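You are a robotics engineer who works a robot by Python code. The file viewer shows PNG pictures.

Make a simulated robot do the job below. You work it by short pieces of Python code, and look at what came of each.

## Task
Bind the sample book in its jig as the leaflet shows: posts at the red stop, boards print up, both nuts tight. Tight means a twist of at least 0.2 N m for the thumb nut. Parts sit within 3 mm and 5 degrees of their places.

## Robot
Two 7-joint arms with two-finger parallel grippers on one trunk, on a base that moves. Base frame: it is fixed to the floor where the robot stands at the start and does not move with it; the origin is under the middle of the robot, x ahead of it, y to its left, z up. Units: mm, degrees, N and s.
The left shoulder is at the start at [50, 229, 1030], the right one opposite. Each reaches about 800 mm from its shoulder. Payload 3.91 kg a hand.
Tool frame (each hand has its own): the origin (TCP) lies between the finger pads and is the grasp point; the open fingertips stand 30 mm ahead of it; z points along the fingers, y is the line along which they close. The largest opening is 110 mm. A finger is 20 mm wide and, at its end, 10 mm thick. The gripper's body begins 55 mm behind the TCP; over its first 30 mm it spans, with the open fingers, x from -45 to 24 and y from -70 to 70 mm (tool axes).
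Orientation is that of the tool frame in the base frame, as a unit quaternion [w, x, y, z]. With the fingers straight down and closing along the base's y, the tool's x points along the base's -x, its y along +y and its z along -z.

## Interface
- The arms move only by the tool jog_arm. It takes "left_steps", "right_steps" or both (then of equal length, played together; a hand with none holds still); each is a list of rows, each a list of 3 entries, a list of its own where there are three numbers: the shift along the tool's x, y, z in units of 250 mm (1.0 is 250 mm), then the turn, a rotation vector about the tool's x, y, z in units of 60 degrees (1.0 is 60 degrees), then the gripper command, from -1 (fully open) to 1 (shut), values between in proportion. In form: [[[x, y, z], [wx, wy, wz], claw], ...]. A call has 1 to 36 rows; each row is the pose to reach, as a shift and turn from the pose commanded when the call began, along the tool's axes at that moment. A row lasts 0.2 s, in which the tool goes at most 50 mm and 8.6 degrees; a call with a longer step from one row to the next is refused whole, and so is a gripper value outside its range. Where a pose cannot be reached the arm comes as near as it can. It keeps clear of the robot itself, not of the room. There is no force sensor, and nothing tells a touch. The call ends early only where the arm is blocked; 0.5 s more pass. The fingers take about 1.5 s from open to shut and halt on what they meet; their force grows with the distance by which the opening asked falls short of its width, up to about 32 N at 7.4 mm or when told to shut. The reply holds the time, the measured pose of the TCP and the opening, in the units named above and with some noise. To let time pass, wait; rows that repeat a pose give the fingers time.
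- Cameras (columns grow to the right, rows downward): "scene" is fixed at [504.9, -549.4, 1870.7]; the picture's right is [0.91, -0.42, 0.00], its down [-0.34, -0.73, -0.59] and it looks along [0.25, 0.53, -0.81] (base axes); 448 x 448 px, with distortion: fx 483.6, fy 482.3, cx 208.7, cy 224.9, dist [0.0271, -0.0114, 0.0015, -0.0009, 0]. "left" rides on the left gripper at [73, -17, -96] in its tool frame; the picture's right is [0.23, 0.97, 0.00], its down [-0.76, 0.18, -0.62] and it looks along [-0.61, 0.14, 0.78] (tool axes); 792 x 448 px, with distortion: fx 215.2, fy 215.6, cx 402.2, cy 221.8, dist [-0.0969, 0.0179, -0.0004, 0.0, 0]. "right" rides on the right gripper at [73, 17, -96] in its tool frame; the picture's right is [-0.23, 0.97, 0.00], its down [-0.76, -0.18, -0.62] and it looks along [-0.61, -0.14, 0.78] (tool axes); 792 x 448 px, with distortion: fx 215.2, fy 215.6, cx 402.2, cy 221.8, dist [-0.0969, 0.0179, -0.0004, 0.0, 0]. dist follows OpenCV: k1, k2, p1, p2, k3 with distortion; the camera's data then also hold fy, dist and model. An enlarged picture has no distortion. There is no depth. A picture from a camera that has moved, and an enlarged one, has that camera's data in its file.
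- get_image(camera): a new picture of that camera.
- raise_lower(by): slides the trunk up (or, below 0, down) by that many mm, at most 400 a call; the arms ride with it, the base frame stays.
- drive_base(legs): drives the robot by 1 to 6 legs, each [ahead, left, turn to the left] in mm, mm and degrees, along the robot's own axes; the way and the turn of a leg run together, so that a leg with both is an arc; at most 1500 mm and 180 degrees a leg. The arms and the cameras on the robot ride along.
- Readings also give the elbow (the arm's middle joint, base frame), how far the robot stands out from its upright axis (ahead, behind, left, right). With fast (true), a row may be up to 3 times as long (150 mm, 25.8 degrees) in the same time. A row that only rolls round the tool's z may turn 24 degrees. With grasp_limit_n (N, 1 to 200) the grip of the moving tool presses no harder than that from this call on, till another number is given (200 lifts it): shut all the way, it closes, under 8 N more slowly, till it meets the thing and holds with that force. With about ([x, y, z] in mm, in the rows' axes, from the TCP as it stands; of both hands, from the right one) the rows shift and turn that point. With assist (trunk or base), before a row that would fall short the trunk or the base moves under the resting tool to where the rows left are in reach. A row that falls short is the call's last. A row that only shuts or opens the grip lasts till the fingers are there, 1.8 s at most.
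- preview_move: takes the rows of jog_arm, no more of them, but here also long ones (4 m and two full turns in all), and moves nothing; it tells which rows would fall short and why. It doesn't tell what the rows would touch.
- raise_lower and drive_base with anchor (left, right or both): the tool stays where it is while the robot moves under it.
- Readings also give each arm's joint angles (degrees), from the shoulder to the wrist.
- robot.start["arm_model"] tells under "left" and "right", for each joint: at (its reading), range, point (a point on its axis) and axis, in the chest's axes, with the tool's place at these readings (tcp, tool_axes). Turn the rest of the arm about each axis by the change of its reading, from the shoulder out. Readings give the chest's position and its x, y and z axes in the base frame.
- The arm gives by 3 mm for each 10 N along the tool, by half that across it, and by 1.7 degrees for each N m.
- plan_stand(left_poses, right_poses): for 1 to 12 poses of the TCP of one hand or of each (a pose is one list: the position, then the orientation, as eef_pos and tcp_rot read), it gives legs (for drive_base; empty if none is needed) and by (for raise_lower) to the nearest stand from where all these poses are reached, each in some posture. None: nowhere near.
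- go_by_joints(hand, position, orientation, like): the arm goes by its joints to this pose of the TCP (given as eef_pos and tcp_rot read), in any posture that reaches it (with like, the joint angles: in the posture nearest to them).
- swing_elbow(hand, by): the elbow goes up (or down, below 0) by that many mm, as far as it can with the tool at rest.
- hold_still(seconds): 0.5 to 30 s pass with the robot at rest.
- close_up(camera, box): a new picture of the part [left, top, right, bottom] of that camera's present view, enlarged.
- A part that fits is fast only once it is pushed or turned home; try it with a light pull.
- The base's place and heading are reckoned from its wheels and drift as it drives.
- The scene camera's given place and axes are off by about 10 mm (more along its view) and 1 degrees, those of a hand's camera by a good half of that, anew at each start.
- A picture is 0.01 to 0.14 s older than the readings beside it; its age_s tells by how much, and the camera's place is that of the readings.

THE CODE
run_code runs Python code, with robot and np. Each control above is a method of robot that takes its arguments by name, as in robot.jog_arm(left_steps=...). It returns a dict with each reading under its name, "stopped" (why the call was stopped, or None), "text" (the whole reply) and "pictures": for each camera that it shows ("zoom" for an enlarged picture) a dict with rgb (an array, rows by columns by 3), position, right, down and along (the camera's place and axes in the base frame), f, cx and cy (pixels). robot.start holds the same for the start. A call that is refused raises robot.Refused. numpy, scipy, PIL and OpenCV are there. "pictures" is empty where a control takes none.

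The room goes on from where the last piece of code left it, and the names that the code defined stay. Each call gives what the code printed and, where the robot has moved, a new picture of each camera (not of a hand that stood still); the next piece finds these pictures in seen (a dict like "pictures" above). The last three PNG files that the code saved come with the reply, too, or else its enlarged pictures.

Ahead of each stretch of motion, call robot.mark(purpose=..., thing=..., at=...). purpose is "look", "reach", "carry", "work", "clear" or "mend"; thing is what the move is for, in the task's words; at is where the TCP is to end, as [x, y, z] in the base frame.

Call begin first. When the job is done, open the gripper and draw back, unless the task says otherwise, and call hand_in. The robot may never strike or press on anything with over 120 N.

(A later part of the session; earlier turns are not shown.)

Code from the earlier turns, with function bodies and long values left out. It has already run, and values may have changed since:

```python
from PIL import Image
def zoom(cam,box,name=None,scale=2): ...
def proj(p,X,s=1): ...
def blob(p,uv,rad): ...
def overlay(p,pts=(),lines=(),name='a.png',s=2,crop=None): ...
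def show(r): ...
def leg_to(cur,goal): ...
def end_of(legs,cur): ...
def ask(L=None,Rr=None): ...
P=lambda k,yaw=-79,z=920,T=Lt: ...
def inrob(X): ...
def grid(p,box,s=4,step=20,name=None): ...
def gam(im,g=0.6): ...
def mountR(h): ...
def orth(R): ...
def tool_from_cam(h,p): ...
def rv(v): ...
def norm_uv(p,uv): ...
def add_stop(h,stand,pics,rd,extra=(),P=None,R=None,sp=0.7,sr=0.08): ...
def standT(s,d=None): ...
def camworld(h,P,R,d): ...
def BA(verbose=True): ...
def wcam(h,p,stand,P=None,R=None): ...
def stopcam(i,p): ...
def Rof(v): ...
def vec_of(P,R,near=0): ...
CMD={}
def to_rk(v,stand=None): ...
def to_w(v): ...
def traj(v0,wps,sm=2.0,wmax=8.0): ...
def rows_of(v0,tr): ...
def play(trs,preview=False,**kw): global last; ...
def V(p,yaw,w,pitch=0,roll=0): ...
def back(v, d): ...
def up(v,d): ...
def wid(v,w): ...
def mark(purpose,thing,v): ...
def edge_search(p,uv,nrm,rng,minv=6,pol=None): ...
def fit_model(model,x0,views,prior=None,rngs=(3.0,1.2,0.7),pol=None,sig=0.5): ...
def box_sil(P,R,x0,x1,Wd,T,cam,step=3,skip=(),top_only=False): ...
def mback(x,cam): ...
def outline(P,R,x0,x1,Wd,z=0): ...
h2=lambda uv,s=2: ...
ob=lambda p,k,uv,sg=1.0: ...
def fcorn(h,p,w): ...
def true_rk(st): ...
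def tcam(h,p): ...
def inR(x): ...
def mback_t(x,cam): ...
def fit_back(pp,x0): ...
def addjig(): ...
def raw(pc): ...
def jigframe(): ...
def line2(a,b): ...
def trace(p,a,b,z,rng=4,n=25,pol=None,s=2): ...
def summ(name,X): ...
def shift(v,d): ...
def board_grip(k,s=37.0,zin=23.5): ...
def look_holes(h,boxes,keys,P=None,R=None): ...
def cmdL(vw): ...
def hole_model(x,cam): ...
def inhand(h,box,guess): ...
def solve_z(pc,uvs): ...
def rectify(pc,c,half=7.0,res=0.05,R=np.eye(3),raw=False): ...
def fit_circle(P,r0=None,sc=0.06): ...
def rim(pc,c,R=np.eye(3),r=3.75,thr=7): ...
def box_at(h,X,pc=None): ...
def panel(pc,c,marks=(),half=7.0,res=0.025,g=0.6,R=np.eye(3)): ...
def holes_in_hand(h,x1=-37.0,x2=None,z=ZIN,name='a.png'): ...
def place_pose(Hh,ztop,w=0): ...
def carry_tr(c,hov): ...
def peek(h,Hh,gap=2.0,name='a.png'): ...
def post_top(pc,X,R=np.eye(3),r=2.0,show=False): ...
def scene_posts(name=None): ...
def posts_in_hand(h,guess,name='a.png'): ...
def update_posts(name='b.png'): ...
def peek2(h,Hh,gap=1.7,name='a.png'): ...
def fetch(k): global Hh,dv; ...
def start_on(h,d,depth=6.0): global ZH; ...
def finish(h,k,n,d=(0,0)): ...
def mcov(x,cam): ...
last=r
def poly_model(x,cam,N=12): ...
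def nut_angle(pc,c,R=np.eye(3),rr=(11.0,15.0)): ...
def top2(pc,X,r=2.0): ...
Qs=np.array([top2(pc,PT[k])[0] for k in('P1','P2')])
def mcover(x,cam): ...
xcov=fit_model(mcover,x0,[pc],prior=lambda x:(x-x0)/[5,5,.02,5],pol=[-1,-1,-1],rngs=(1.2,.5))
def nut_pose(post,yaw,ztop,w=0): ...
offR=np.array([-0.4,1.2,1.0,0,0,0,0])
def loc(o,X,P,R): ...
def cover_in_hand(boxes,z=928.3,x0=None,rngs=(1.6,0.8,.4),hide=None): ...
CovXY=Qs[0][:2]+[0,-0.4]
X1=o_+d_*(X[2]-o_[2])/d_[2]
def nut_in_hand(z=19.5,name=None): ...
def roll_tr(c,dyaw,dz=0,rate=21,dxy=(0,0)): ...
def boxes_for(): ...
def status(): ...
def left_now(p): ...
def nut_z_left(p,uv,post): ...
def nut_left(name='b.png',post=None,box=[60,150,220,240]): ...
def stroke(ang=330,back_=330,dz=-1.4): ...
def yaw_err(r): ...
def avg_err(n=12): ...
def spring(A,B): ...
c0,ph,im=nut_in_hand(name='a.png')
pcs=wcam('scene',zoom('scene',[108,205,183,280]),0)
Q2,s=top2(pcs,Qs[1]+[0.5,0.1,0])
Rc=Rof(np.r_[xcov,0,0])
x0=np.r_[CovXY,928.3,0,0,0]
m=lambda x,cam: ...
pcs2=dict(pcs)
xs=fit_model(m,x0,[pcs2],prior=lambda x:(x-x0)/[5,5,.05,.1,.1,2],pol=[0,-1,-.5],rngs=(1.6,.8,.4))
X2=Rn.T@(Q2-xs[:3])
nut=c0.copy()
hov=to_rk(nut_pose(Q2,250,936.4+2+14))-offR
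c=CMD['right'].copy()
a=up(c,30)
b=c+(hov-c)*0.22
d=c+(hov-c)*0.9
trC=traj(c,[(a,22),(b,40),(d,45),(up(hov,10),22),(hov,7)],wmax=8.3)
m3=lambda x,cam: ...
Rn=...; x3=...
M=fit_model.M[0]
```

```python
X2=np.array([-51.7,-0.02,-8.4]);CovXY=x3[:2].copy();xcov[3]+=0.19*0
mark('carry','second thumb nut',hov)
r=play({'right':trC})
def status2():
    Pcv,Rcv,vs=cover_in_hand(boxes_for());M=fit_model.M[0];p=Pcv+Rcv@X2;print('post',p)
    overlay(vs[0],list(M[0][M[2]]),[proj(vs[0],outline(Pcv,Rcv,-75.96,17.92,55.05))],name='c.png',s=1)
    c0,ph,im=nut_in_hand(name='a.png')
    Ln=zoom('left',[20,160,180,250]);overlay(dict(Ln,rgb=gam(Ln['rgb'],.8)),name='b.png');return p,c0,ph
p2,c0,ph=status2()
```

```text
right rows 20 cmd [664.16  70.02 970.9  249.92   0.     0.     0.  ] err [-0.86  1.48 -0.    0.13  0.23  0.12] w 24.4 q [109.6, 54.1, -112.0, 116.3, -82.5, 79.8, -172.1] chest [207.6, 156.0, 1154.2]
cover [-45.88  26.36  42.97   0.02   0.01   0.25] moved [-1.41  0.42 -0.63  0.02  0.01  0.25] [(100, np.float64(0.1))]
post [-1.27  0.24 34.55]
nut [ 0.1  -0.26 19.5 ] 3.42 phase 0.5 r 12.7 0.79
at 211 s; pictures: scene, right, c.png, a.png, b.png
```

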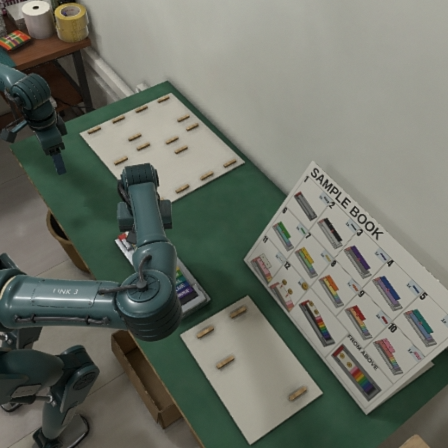

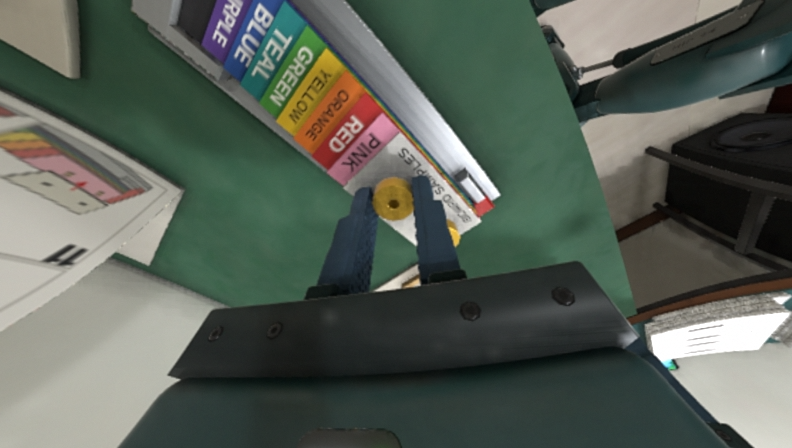

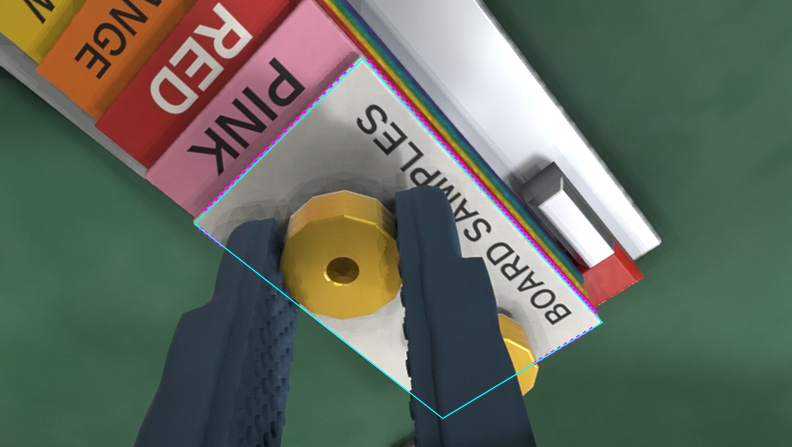

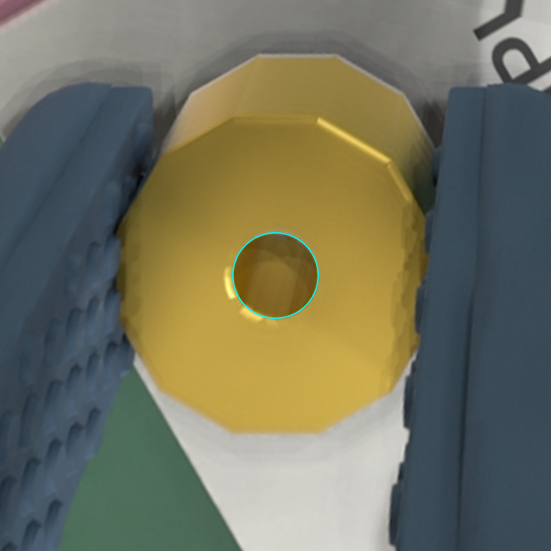

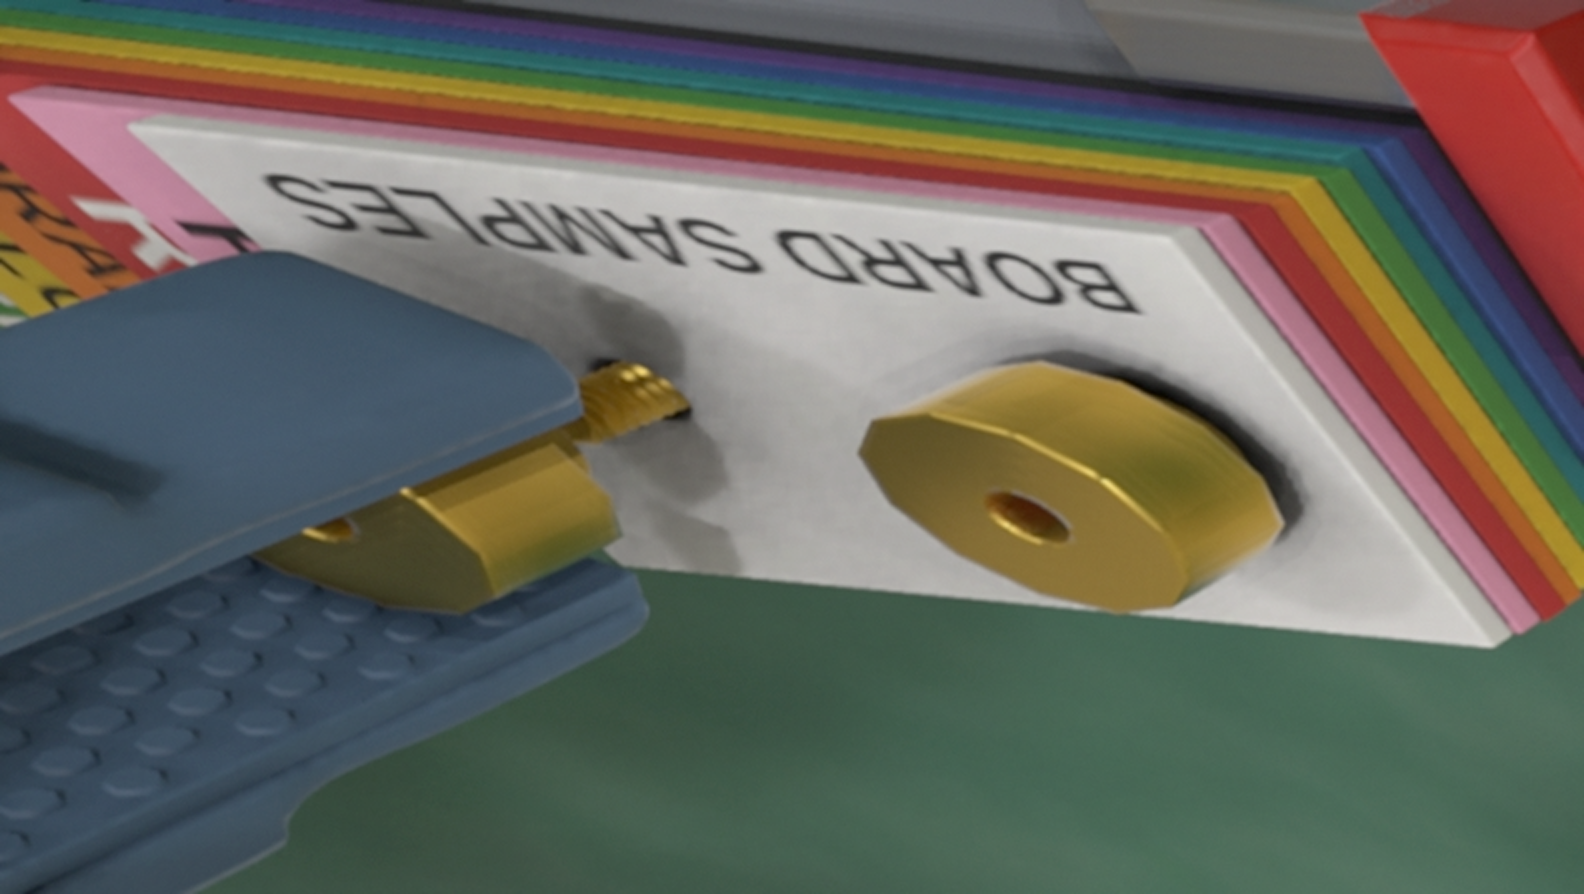

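```python
c=CMD['right'].copy();e=(p2-c0)*[1,1,0]
a=shift(c,e*0.62);b=up(a,-4.2)
mark('carry','second thumb nut',b)
r=play({'right':traj(c,[(a,1,1.5),(b,1.4)],sm=1.2)})
p2,c0,ph=status2()
```

```text
right rows 6 cmd [664.16  70.93 966.7  249.92   0.     0.     0.  ] err [-1.16  1.57  1.3   0.13  0.13  0.19] w 24.4 q [109.1, 53.8, -112.2, 116.3, -83.0, 79.3, -171.8] chest [207.7, 156.0, 1154.2]
cover [-44.64  25.96  39.2    0.03   0.02   0.2 ] moved [-1.02  0.32 -0.2   0.03  0.02  0.2 ] [(101, np.float64(0.1))]
post [-0.06 -0.2  30.77]
nut [ 0.1  -0.26 19.5 ] 3.43 phase 0.0 r 12.6 0.8
at 212 s; pictures: scene, right, c.png, a.png, b.png
```

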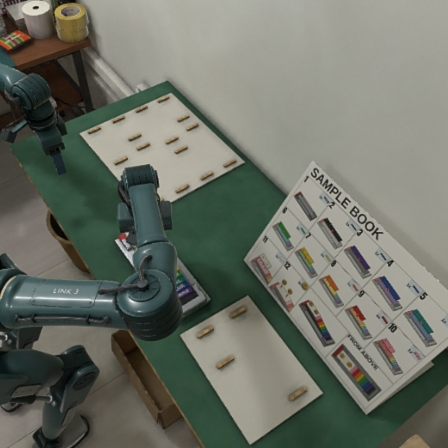

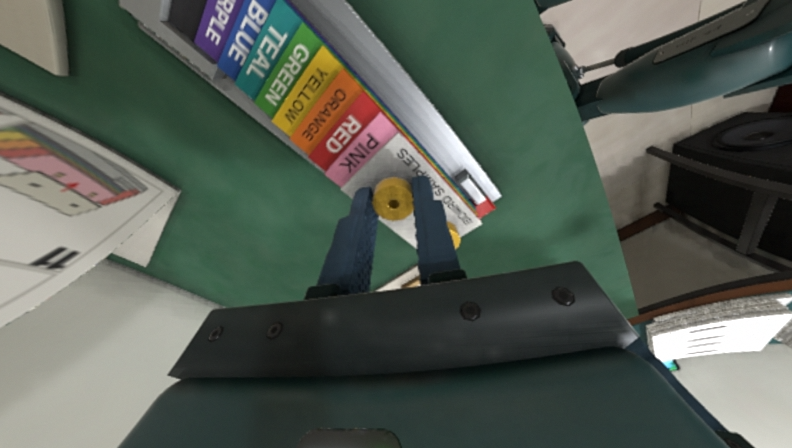

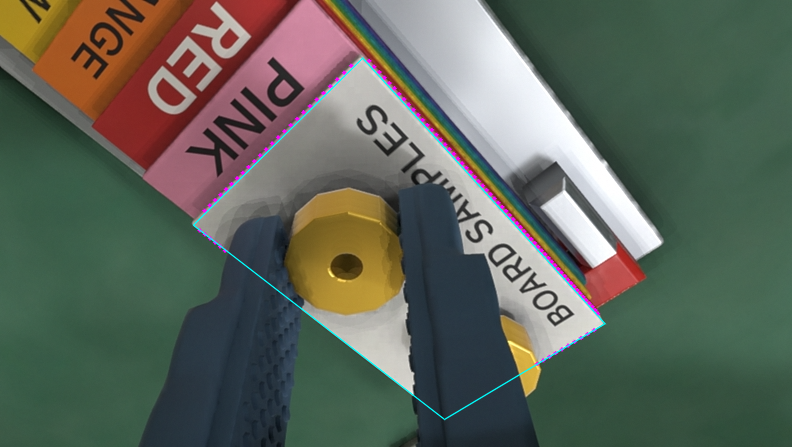

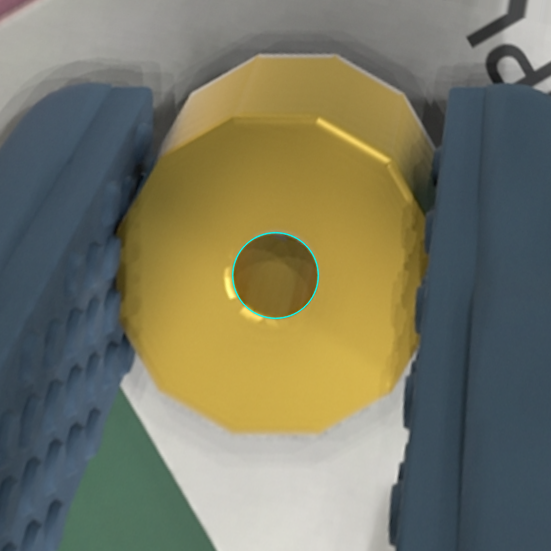

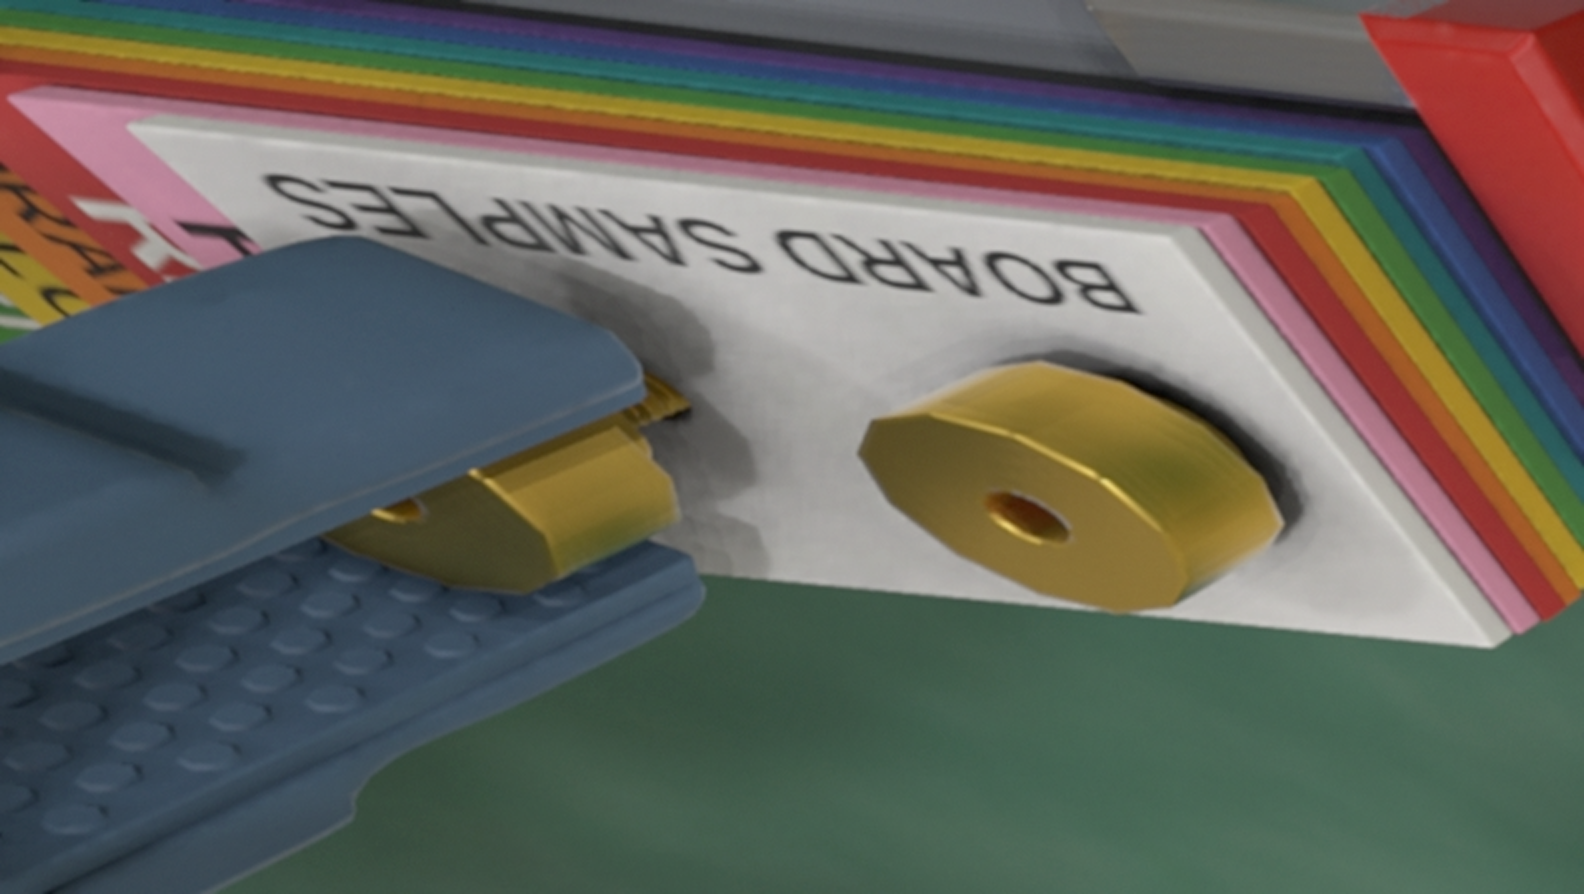

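```python
c=CMD['right'].copy();a=up(c,-0.8);a[3]-=10;b=up(a,-1.2);b[3]=c[3]-328
mark('work','second thumb nut',b)
r=play({'right':traj(c,[(a,0.8),(b,10)],wmax=21,sm=1.5)})
p2,c0,ph=status2();print(yaw_err(r))
```

```text
right rows 18 cmd [664.16  70.93 964.7  -78.08   0.     0.     0.  ] err [-1.76  1.47  0.6   0.    0.09  0.07] w 24.4 q [120.0, 49.8, -126.2, 116.2, -77.8, 71.2, 154.8] chest [206.3, 156.6, 1151.8]
cover [-50.56  -2.01  37.17   0.    -0.     0.42] moved [ 0.02 -0.63 -0.23  0.   -0.    0.42] [(19, np.float64(0.26))]
post [ 1.12 -0.38 28.77]
nut [ 0.06 -0.28 19.5 ] 3.46 phase 29.5 r 12.7 0.78
0.004503542848510733
at 216 s; pictures: scene, right, c.png, a.png, b.png
```

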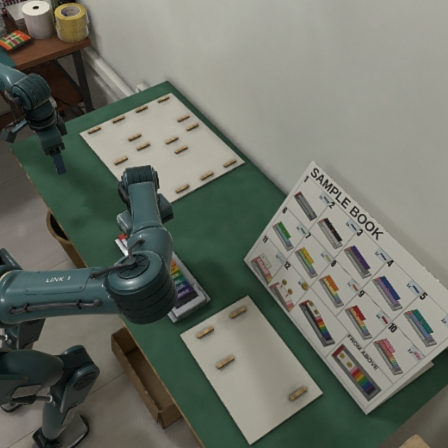

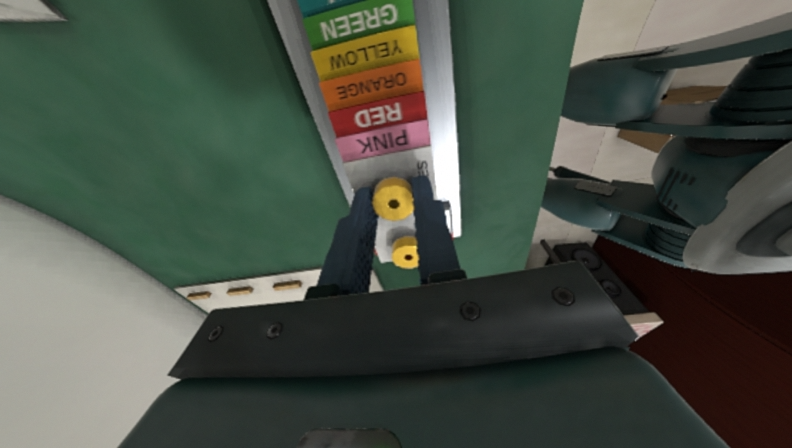

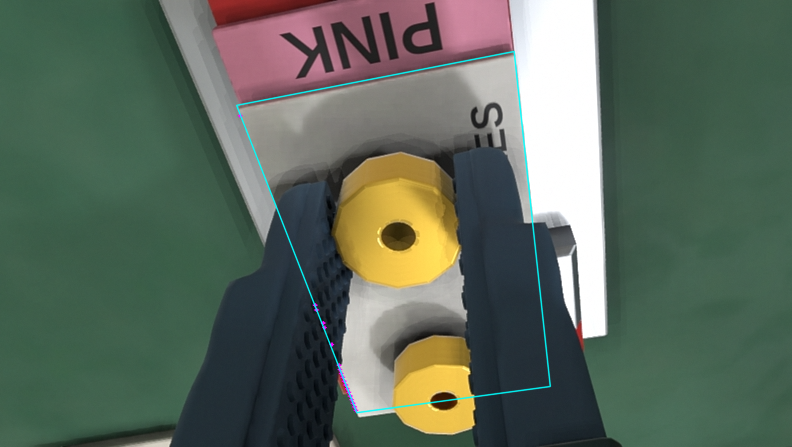

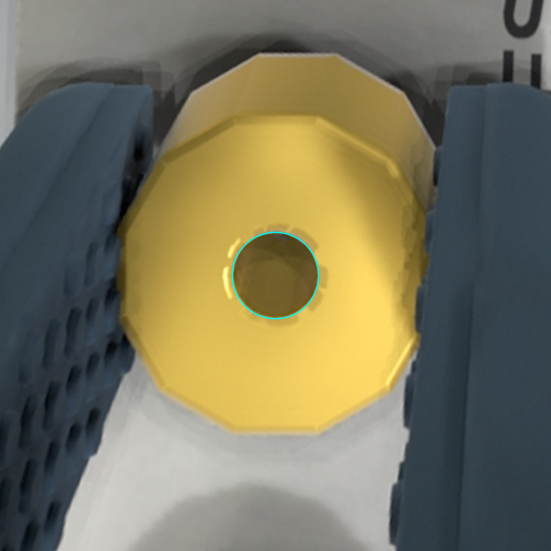

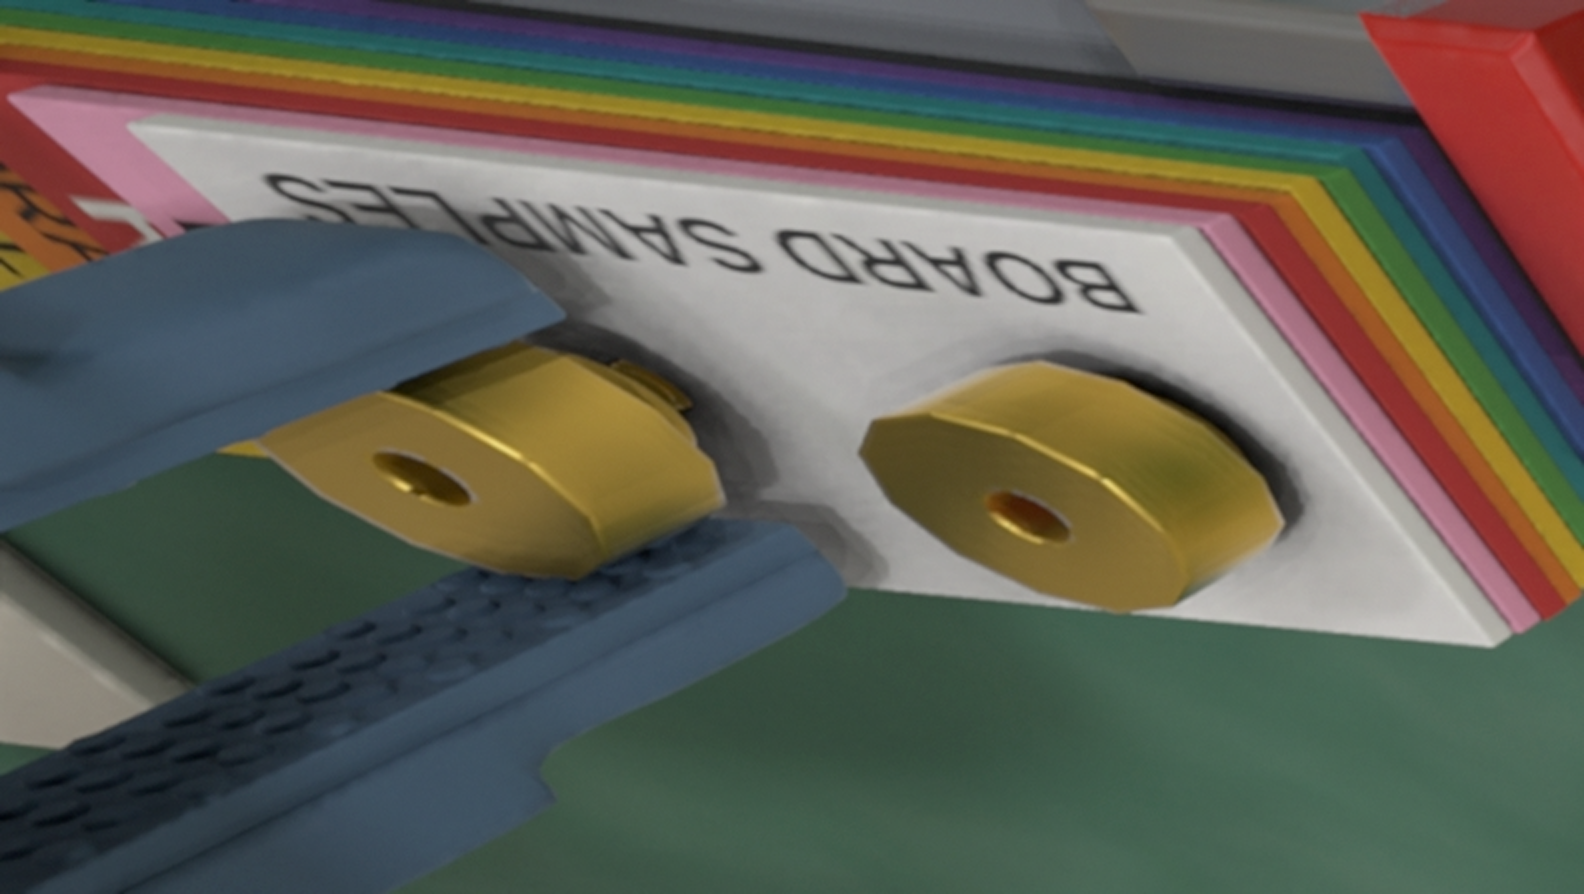

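```python
B2=[20,160,180,250]
print('first nut');nut_left('c.png',post=Qs[0]+[0.6,0.1,0],box=B2)
z1=nut_left('a.png',post=Q2,box=B2)
mark('work','second thumb nut',up(CMD['right'],-1.1))
r=stroke(330,330,-1.1)
c0,ph,im=nut_in_hand();z2=nut_left('b.png',post=Q2,box=B2);print(yaw_err(r),z1,z2)
```

```text
first nut
nut top z (left camera) [  0.46 943.1    0.75]
nut top z (left camera) [  0.69 946.2    0.45]
right rows 17 cmd [664.16  70.93 964.7  251.92   0.     0.    35.  ] err [-1.06  0.97  1.7  -0.89 -0.32 -0.05] w 34.3 q [101.2, 55.5, -103.3, 116.3, -86.0, 83.4, -172.6] chest [206.7, 156.4, 1157.2]
right rows 19 cmd [664.16  70.93 963.6  -78.08   0.     0.     0.  ] err [ 0.14  0.97  1.6  -1.21 -0.02 -0.16] w 24.3 q [107.6, 54.2, -111.0, 116.1, -83.5, 79.8, 157.2] chest [207.0, 155.5, 1153.2]
nut [-0.08  0.03 19.5 ] 3.44 phase 29.0 r 12.5 0.78
nut top z (left camera) [  0.66 945.3    0.75]
-1.2127858505935762 946.2000000000014 945.3000000000012
at 225 s; pictures: scene, c.png, a.png, b.png
```

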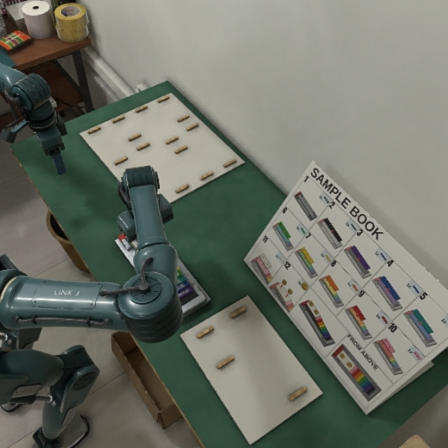

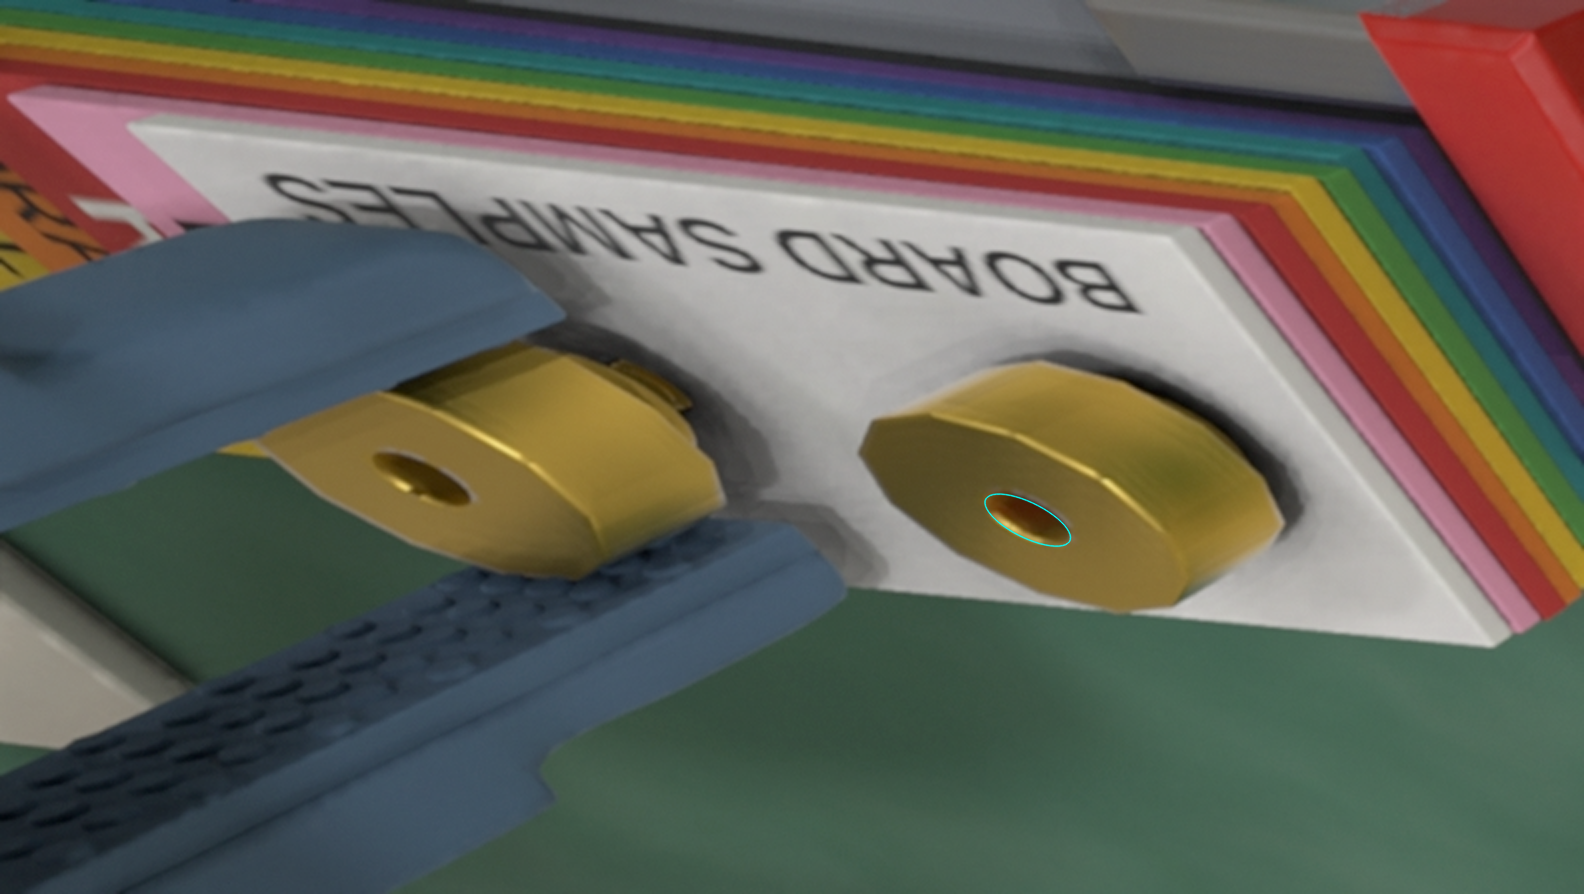

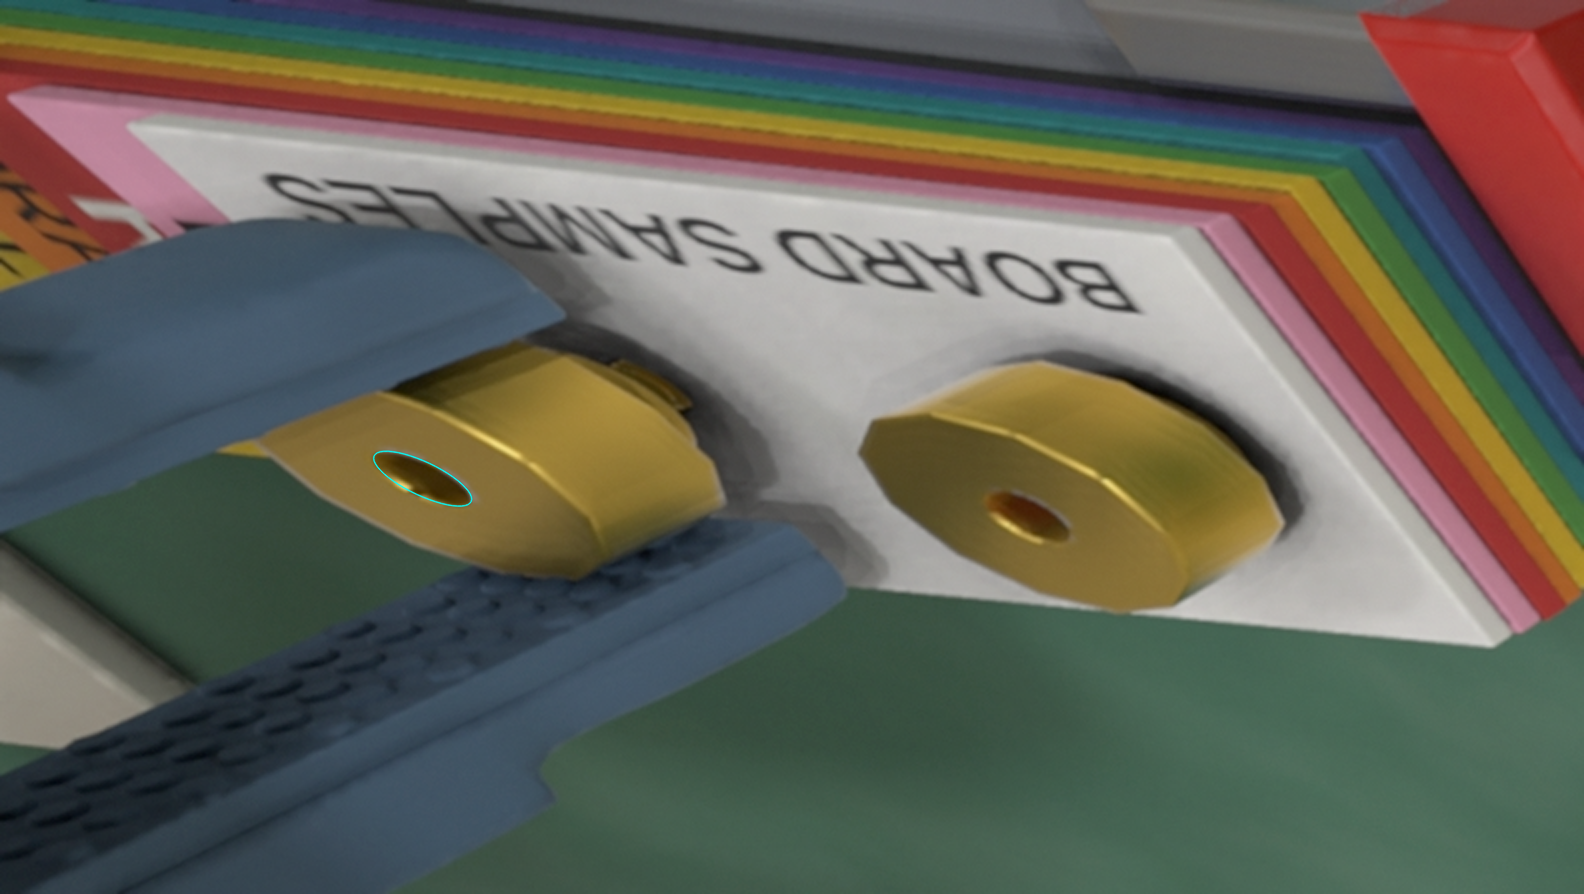

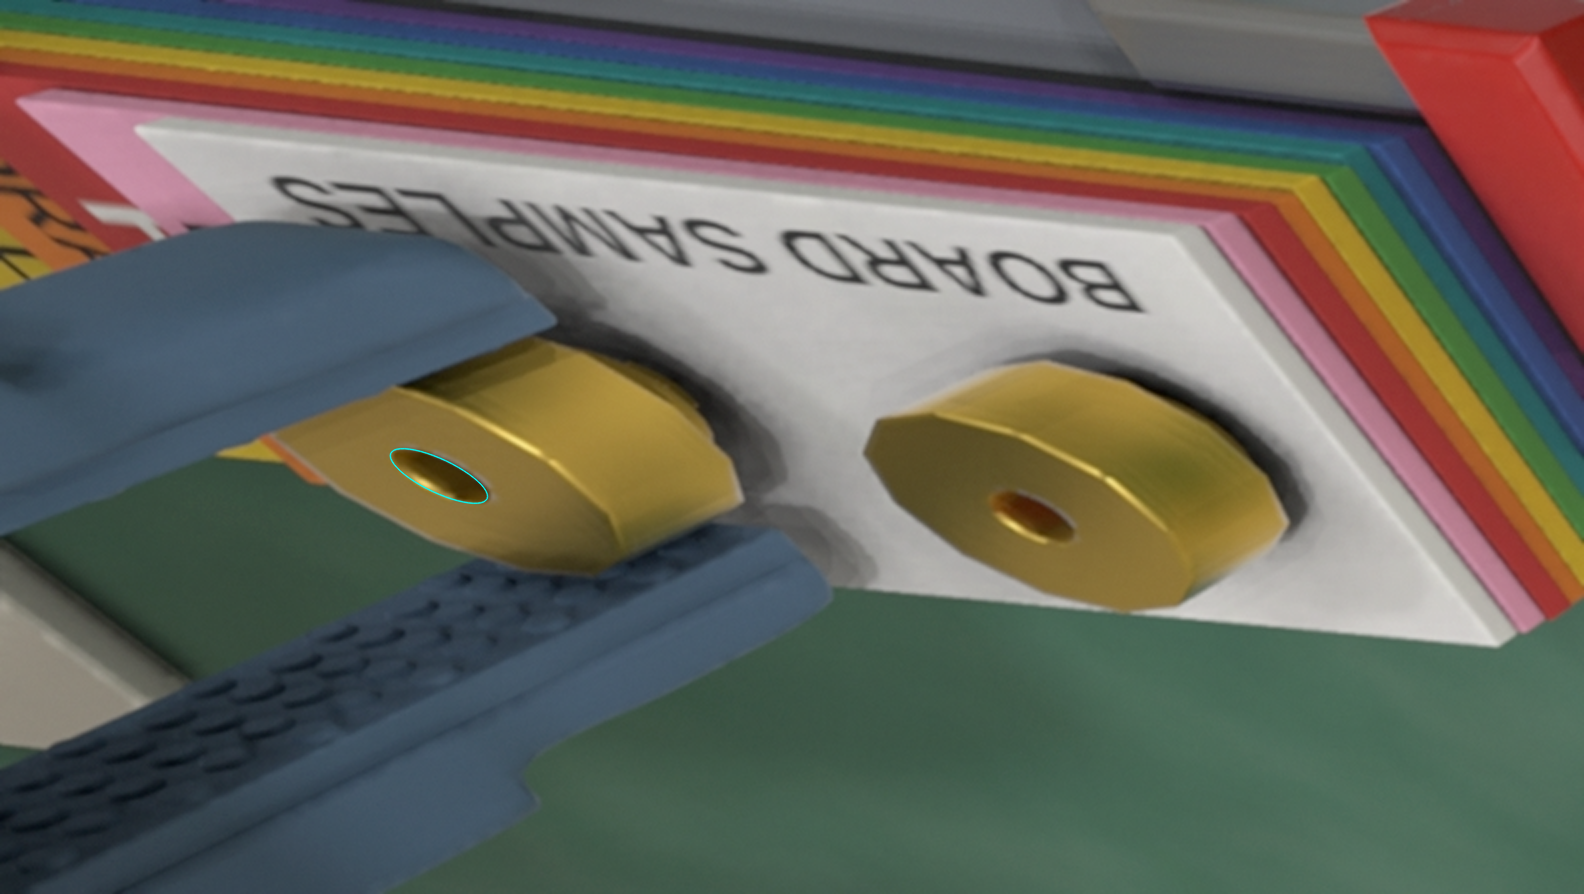

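```python
print(robot.start['arm_model']['right'] if 'arm_model' in robot.start else None)
print(last['text'])
CMD['right'][3]-=1.1;CMD['right'][2]+=1.0
Pcv,Rcv,vs=cover_in_hand([[310,125,470,280]],rngs=(3,1.6,.8,.4));M=fit_model.M[0];print('post',Pcv+Rcv@X2)
overlay(vs[0],list(M[0][M[2]]),[proj(vs[0],outline(Pcv,Rcv,-75.96,17.92,55.05))],name='c.png',s=2)
```

```text
{'at': [131.67, 20.41, -87.36, 74.27, -54.33, 115.16, -116.94], 'range': [[-66.0, 170.0], [-23.0, 147.0], [-147.0, 147.0], [2.0, 144.0], [-164.0, 164.0], [-115.0, 115.0], [-172.0, 172.0]], 'point': [[50.0, -164.6, 0.0], [50.0, -229.0, 0.0], [115.1, -261.4, 58.0], [271.6, -318.4, 198.5], [323.3, -252.7, 249.8], [407.1, -88.2, 336.6], [407.1, -88.2, 281.6]], 'axis': [[0.0, -1.0, 0.0], [0.6649, 0.0, -0.747], [0.7001, -0.3488, 0.6231], [-0.6762, -0.0432, 0.7355], [0.4108, 0.8066, 0.425], [-0.8911, 0.4537, 0.0003], [-0.0003, 0.0, -1.0]], 'slides': [False, False, False, False, False, False, False], 'tcp': [407.0, -88.2, 146.6], 'tool_axes': [[-1.0, 0.0007, 0.0003], [0.0007, 1.0, 0.0], [-0.0003, 0.0, -1.0]]}
time: 225.2
left_eef_pos: [533.0, 380.4, 1000.6]
left_tcp_rot: [0.002, -0.046, 0.999, 0.0]
left_width: 68.3
left_joint angles: [90.9, 37.2, -84.0, 117.1, -86.6, 95.4, -113.1]
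left_elbow: [374.6, 634.4, 1159.1]
right_eef_pos: [664.3, 71.9, 965.2]
right_tcp_rot: [0.001, 0.77, -0.638, -0.001]
right_width: 24.3
right_joint angles: [107.6, 54.2, -111.0, 116.1, -83.5, 79.8, 157.2]
right_elbow: [582.6, -210.7, 1208.2]
right joints allow a turn about the tool's z of: [10.0, -330.0]
trunk travel left (down, up): [-372.0, 131.0]
robot x, y, heading: [209.1, 154.9, 18.5]
stands out: [465.0, 295.0, 461.0, 537.0]
chest position: [207.0, 155.5, 1153.2]
chest axes: [[0.9483, 0.3173, 0.0004], [-0.3173, 0.9483, 0.0001], [-0.0003, -0.0002, 1.0]]
cover [-49.52  -0.27  37.     0.     0.    -0.13] moved [ 1.07  0.14 -0.3   0.    0.   -0.13] [(11, np.float64(0.05))]
post [ 2.18 -0.13 28.6 ]
at 225 s; pictures: c.png
```

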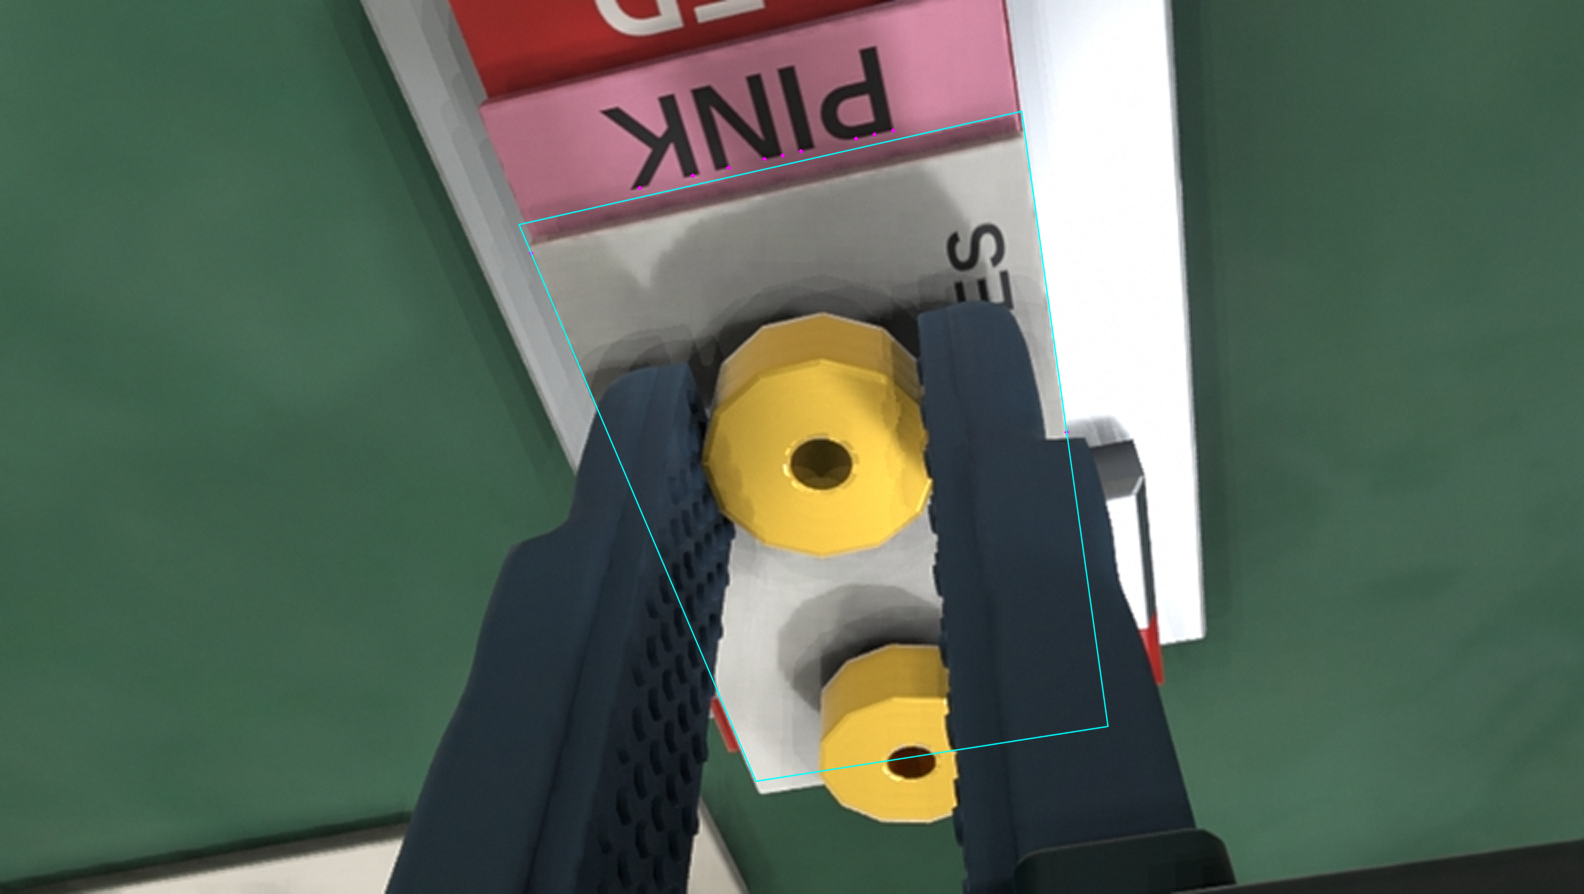

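```python
def cover_fit2(guess_post,rngs=(1.2,.7,.4),name='c.png',box=[310,125,470,280]):
    c=to_w(CMD['right']+offR);Rt=Rof(c);Rc=Rt.T@Rof(np.r_[xcov,0,0]);P=np.array(guess_post)-Rc@X2
    v=tcam('right',zoom('right',box));o=v['position'];N1=P+Rc@np.array([0,0,-10])
    def vis(X,q):
        Y=o+(X-o)*((28-o[2])/(X[:,2:]-o[2]));m=~((np.abs(Y[:,1])<27)&(np.abs(Y[:,1])>9)&(Y[:,0]<13))
        Z=o+(X-o)*((N1[2]-o[2])/(X[:,2:]-o[2]));return m&(np.linalg.norm((Z-N1)[:,:2],axis=1)>19)&~((np.abs(Y[:,1])>9)&(Y[:,0]<-10))
    v['mask']=vis;m=lambda x,cam:box_sil(x[:3],rv(x[3:6])@Rc,-75.96,17.92,55.05,2.9,cam);x0=np.r_[P,0,0,0]
    x=fit_model(m,x0,[v],prior=lambda x:(x-x0)/[5,5,5,.05,.05,2],pol=None,rngs=rngs);R=rv(x[3:6])@Rc;p=x[:3]+R@X2
    print('cover',x,'post',p,[(len(r),np.median(np.abs(r)).round(2)) for r in fit_model.res]);M=fit_model.M[0]
    overlay(v,list(M[0][M[2]]),[proj(v,outline(x[:3],R,-75.96,17.92,55.05))],name=name,s=2);return p
p2=cover_fit2([-1.3,-0.25,29.8])
```

```text
cover [-53.15  -0.45  36.88   0.     0.    -0.02] post [-1.45 -0.2  28.48] [(40, np.float64(0.19))]
at 225 s; pictures: c.png
```

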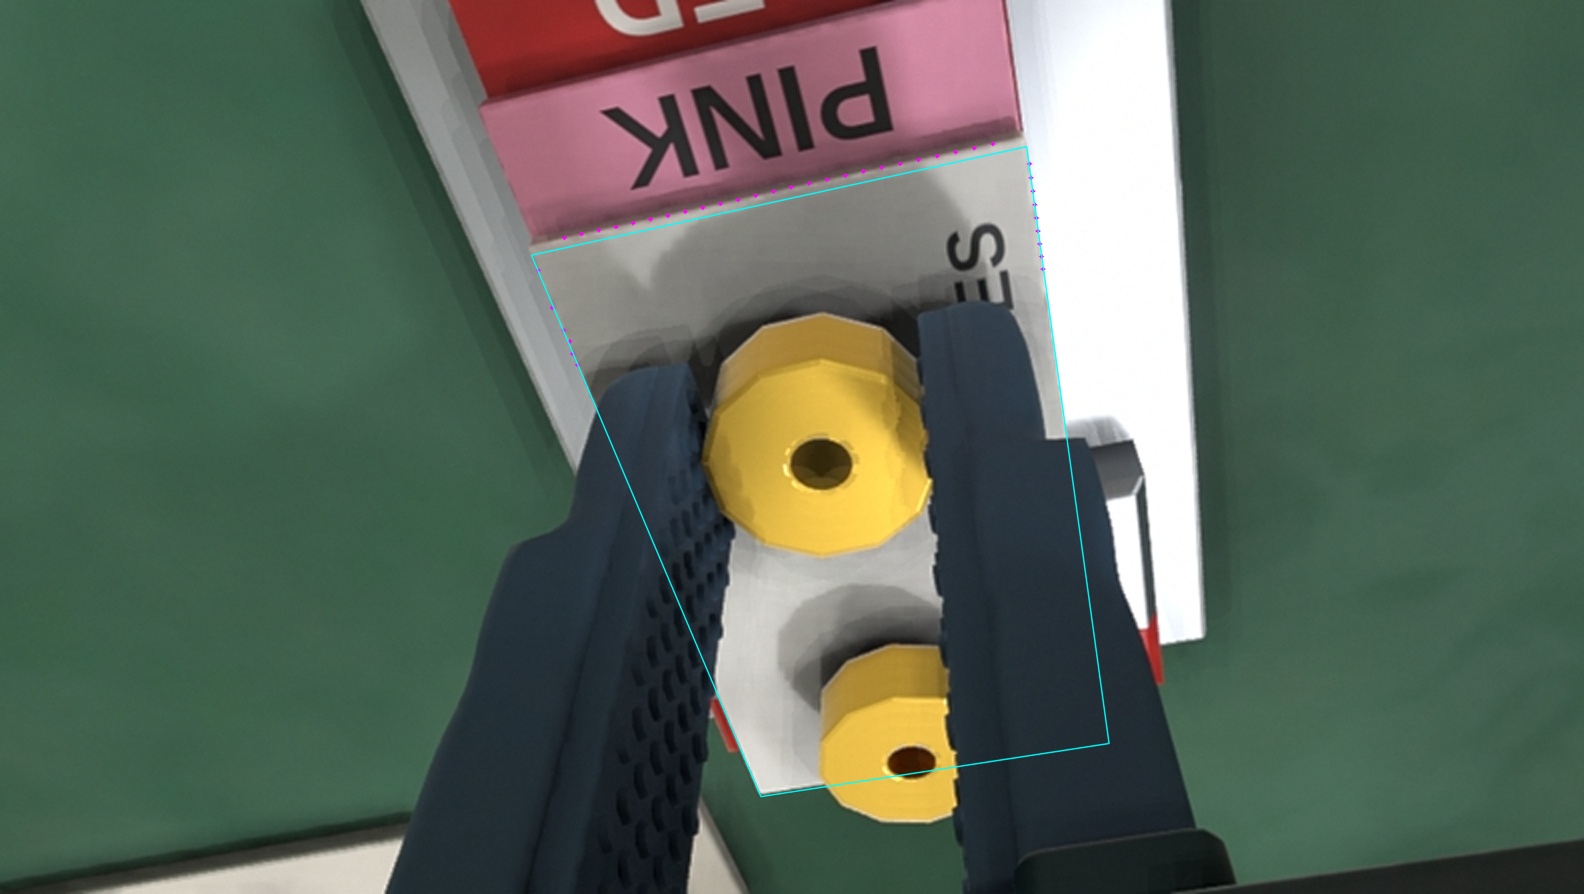

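```python
c=CMD['right'].copy();o=wid(c,35)
tb=roll_tr(o,300,-0.9,rate=23,dxy=(-0.11,0.55));g=wid(tb[-1],0)
mark('work','second thumb nut',up(g,-0.9))
play({'right':np.vstack([o,tb])})
r=play({'right':np.vstack([g,roll_tr(g,-308,-0.9)])},grasp_limit_n=20)
c0,ph,im=nut_in_hand();z3=nut_left('b.png',post=Q2,box=B2);print(yaw_err(r),z3)
p2=cover_fit2([-0.5,-0.25,27])
```

```text
right rows 16 cmd [664.05  71.48 963.7  220.82   0.     0.    35.  ] err [-1.55  0.82 -0.2   0.39 -0.08 -0.21] w 34.8 q [102.8, 55.2, -104.5, 116.4, -85.1, 83.0, -142.7] chest [207.9, 155.3, 1149.3]
right rows 18 cmd [664.05  71.48 962.8  -87.18   0.     0.     0.  ] err [-1.35 -0.48  0.7  -0.07 -0.   -0.16] w 24.7 q [107.4, 54.0, -111.2, 116.0, -83.6, 79.5, 165.2] chest [206.7, 155.4, 1153.4]
nut [-1.14 -0.29 19.5 ] 3.46 phase 29.0 r 12.8 0.73
nut top z (left camera) [  0.62 944.2    0.9 ]
-0.06956696752411062 944.200000000001
cover [-52.27   7.11  33.95  -0.     0.    -0.22] post [-1.06 -0.02 25.55] [(52, np.float64(0.18))]
at 234 s; pictures: scene, right, b.png, c.png
```

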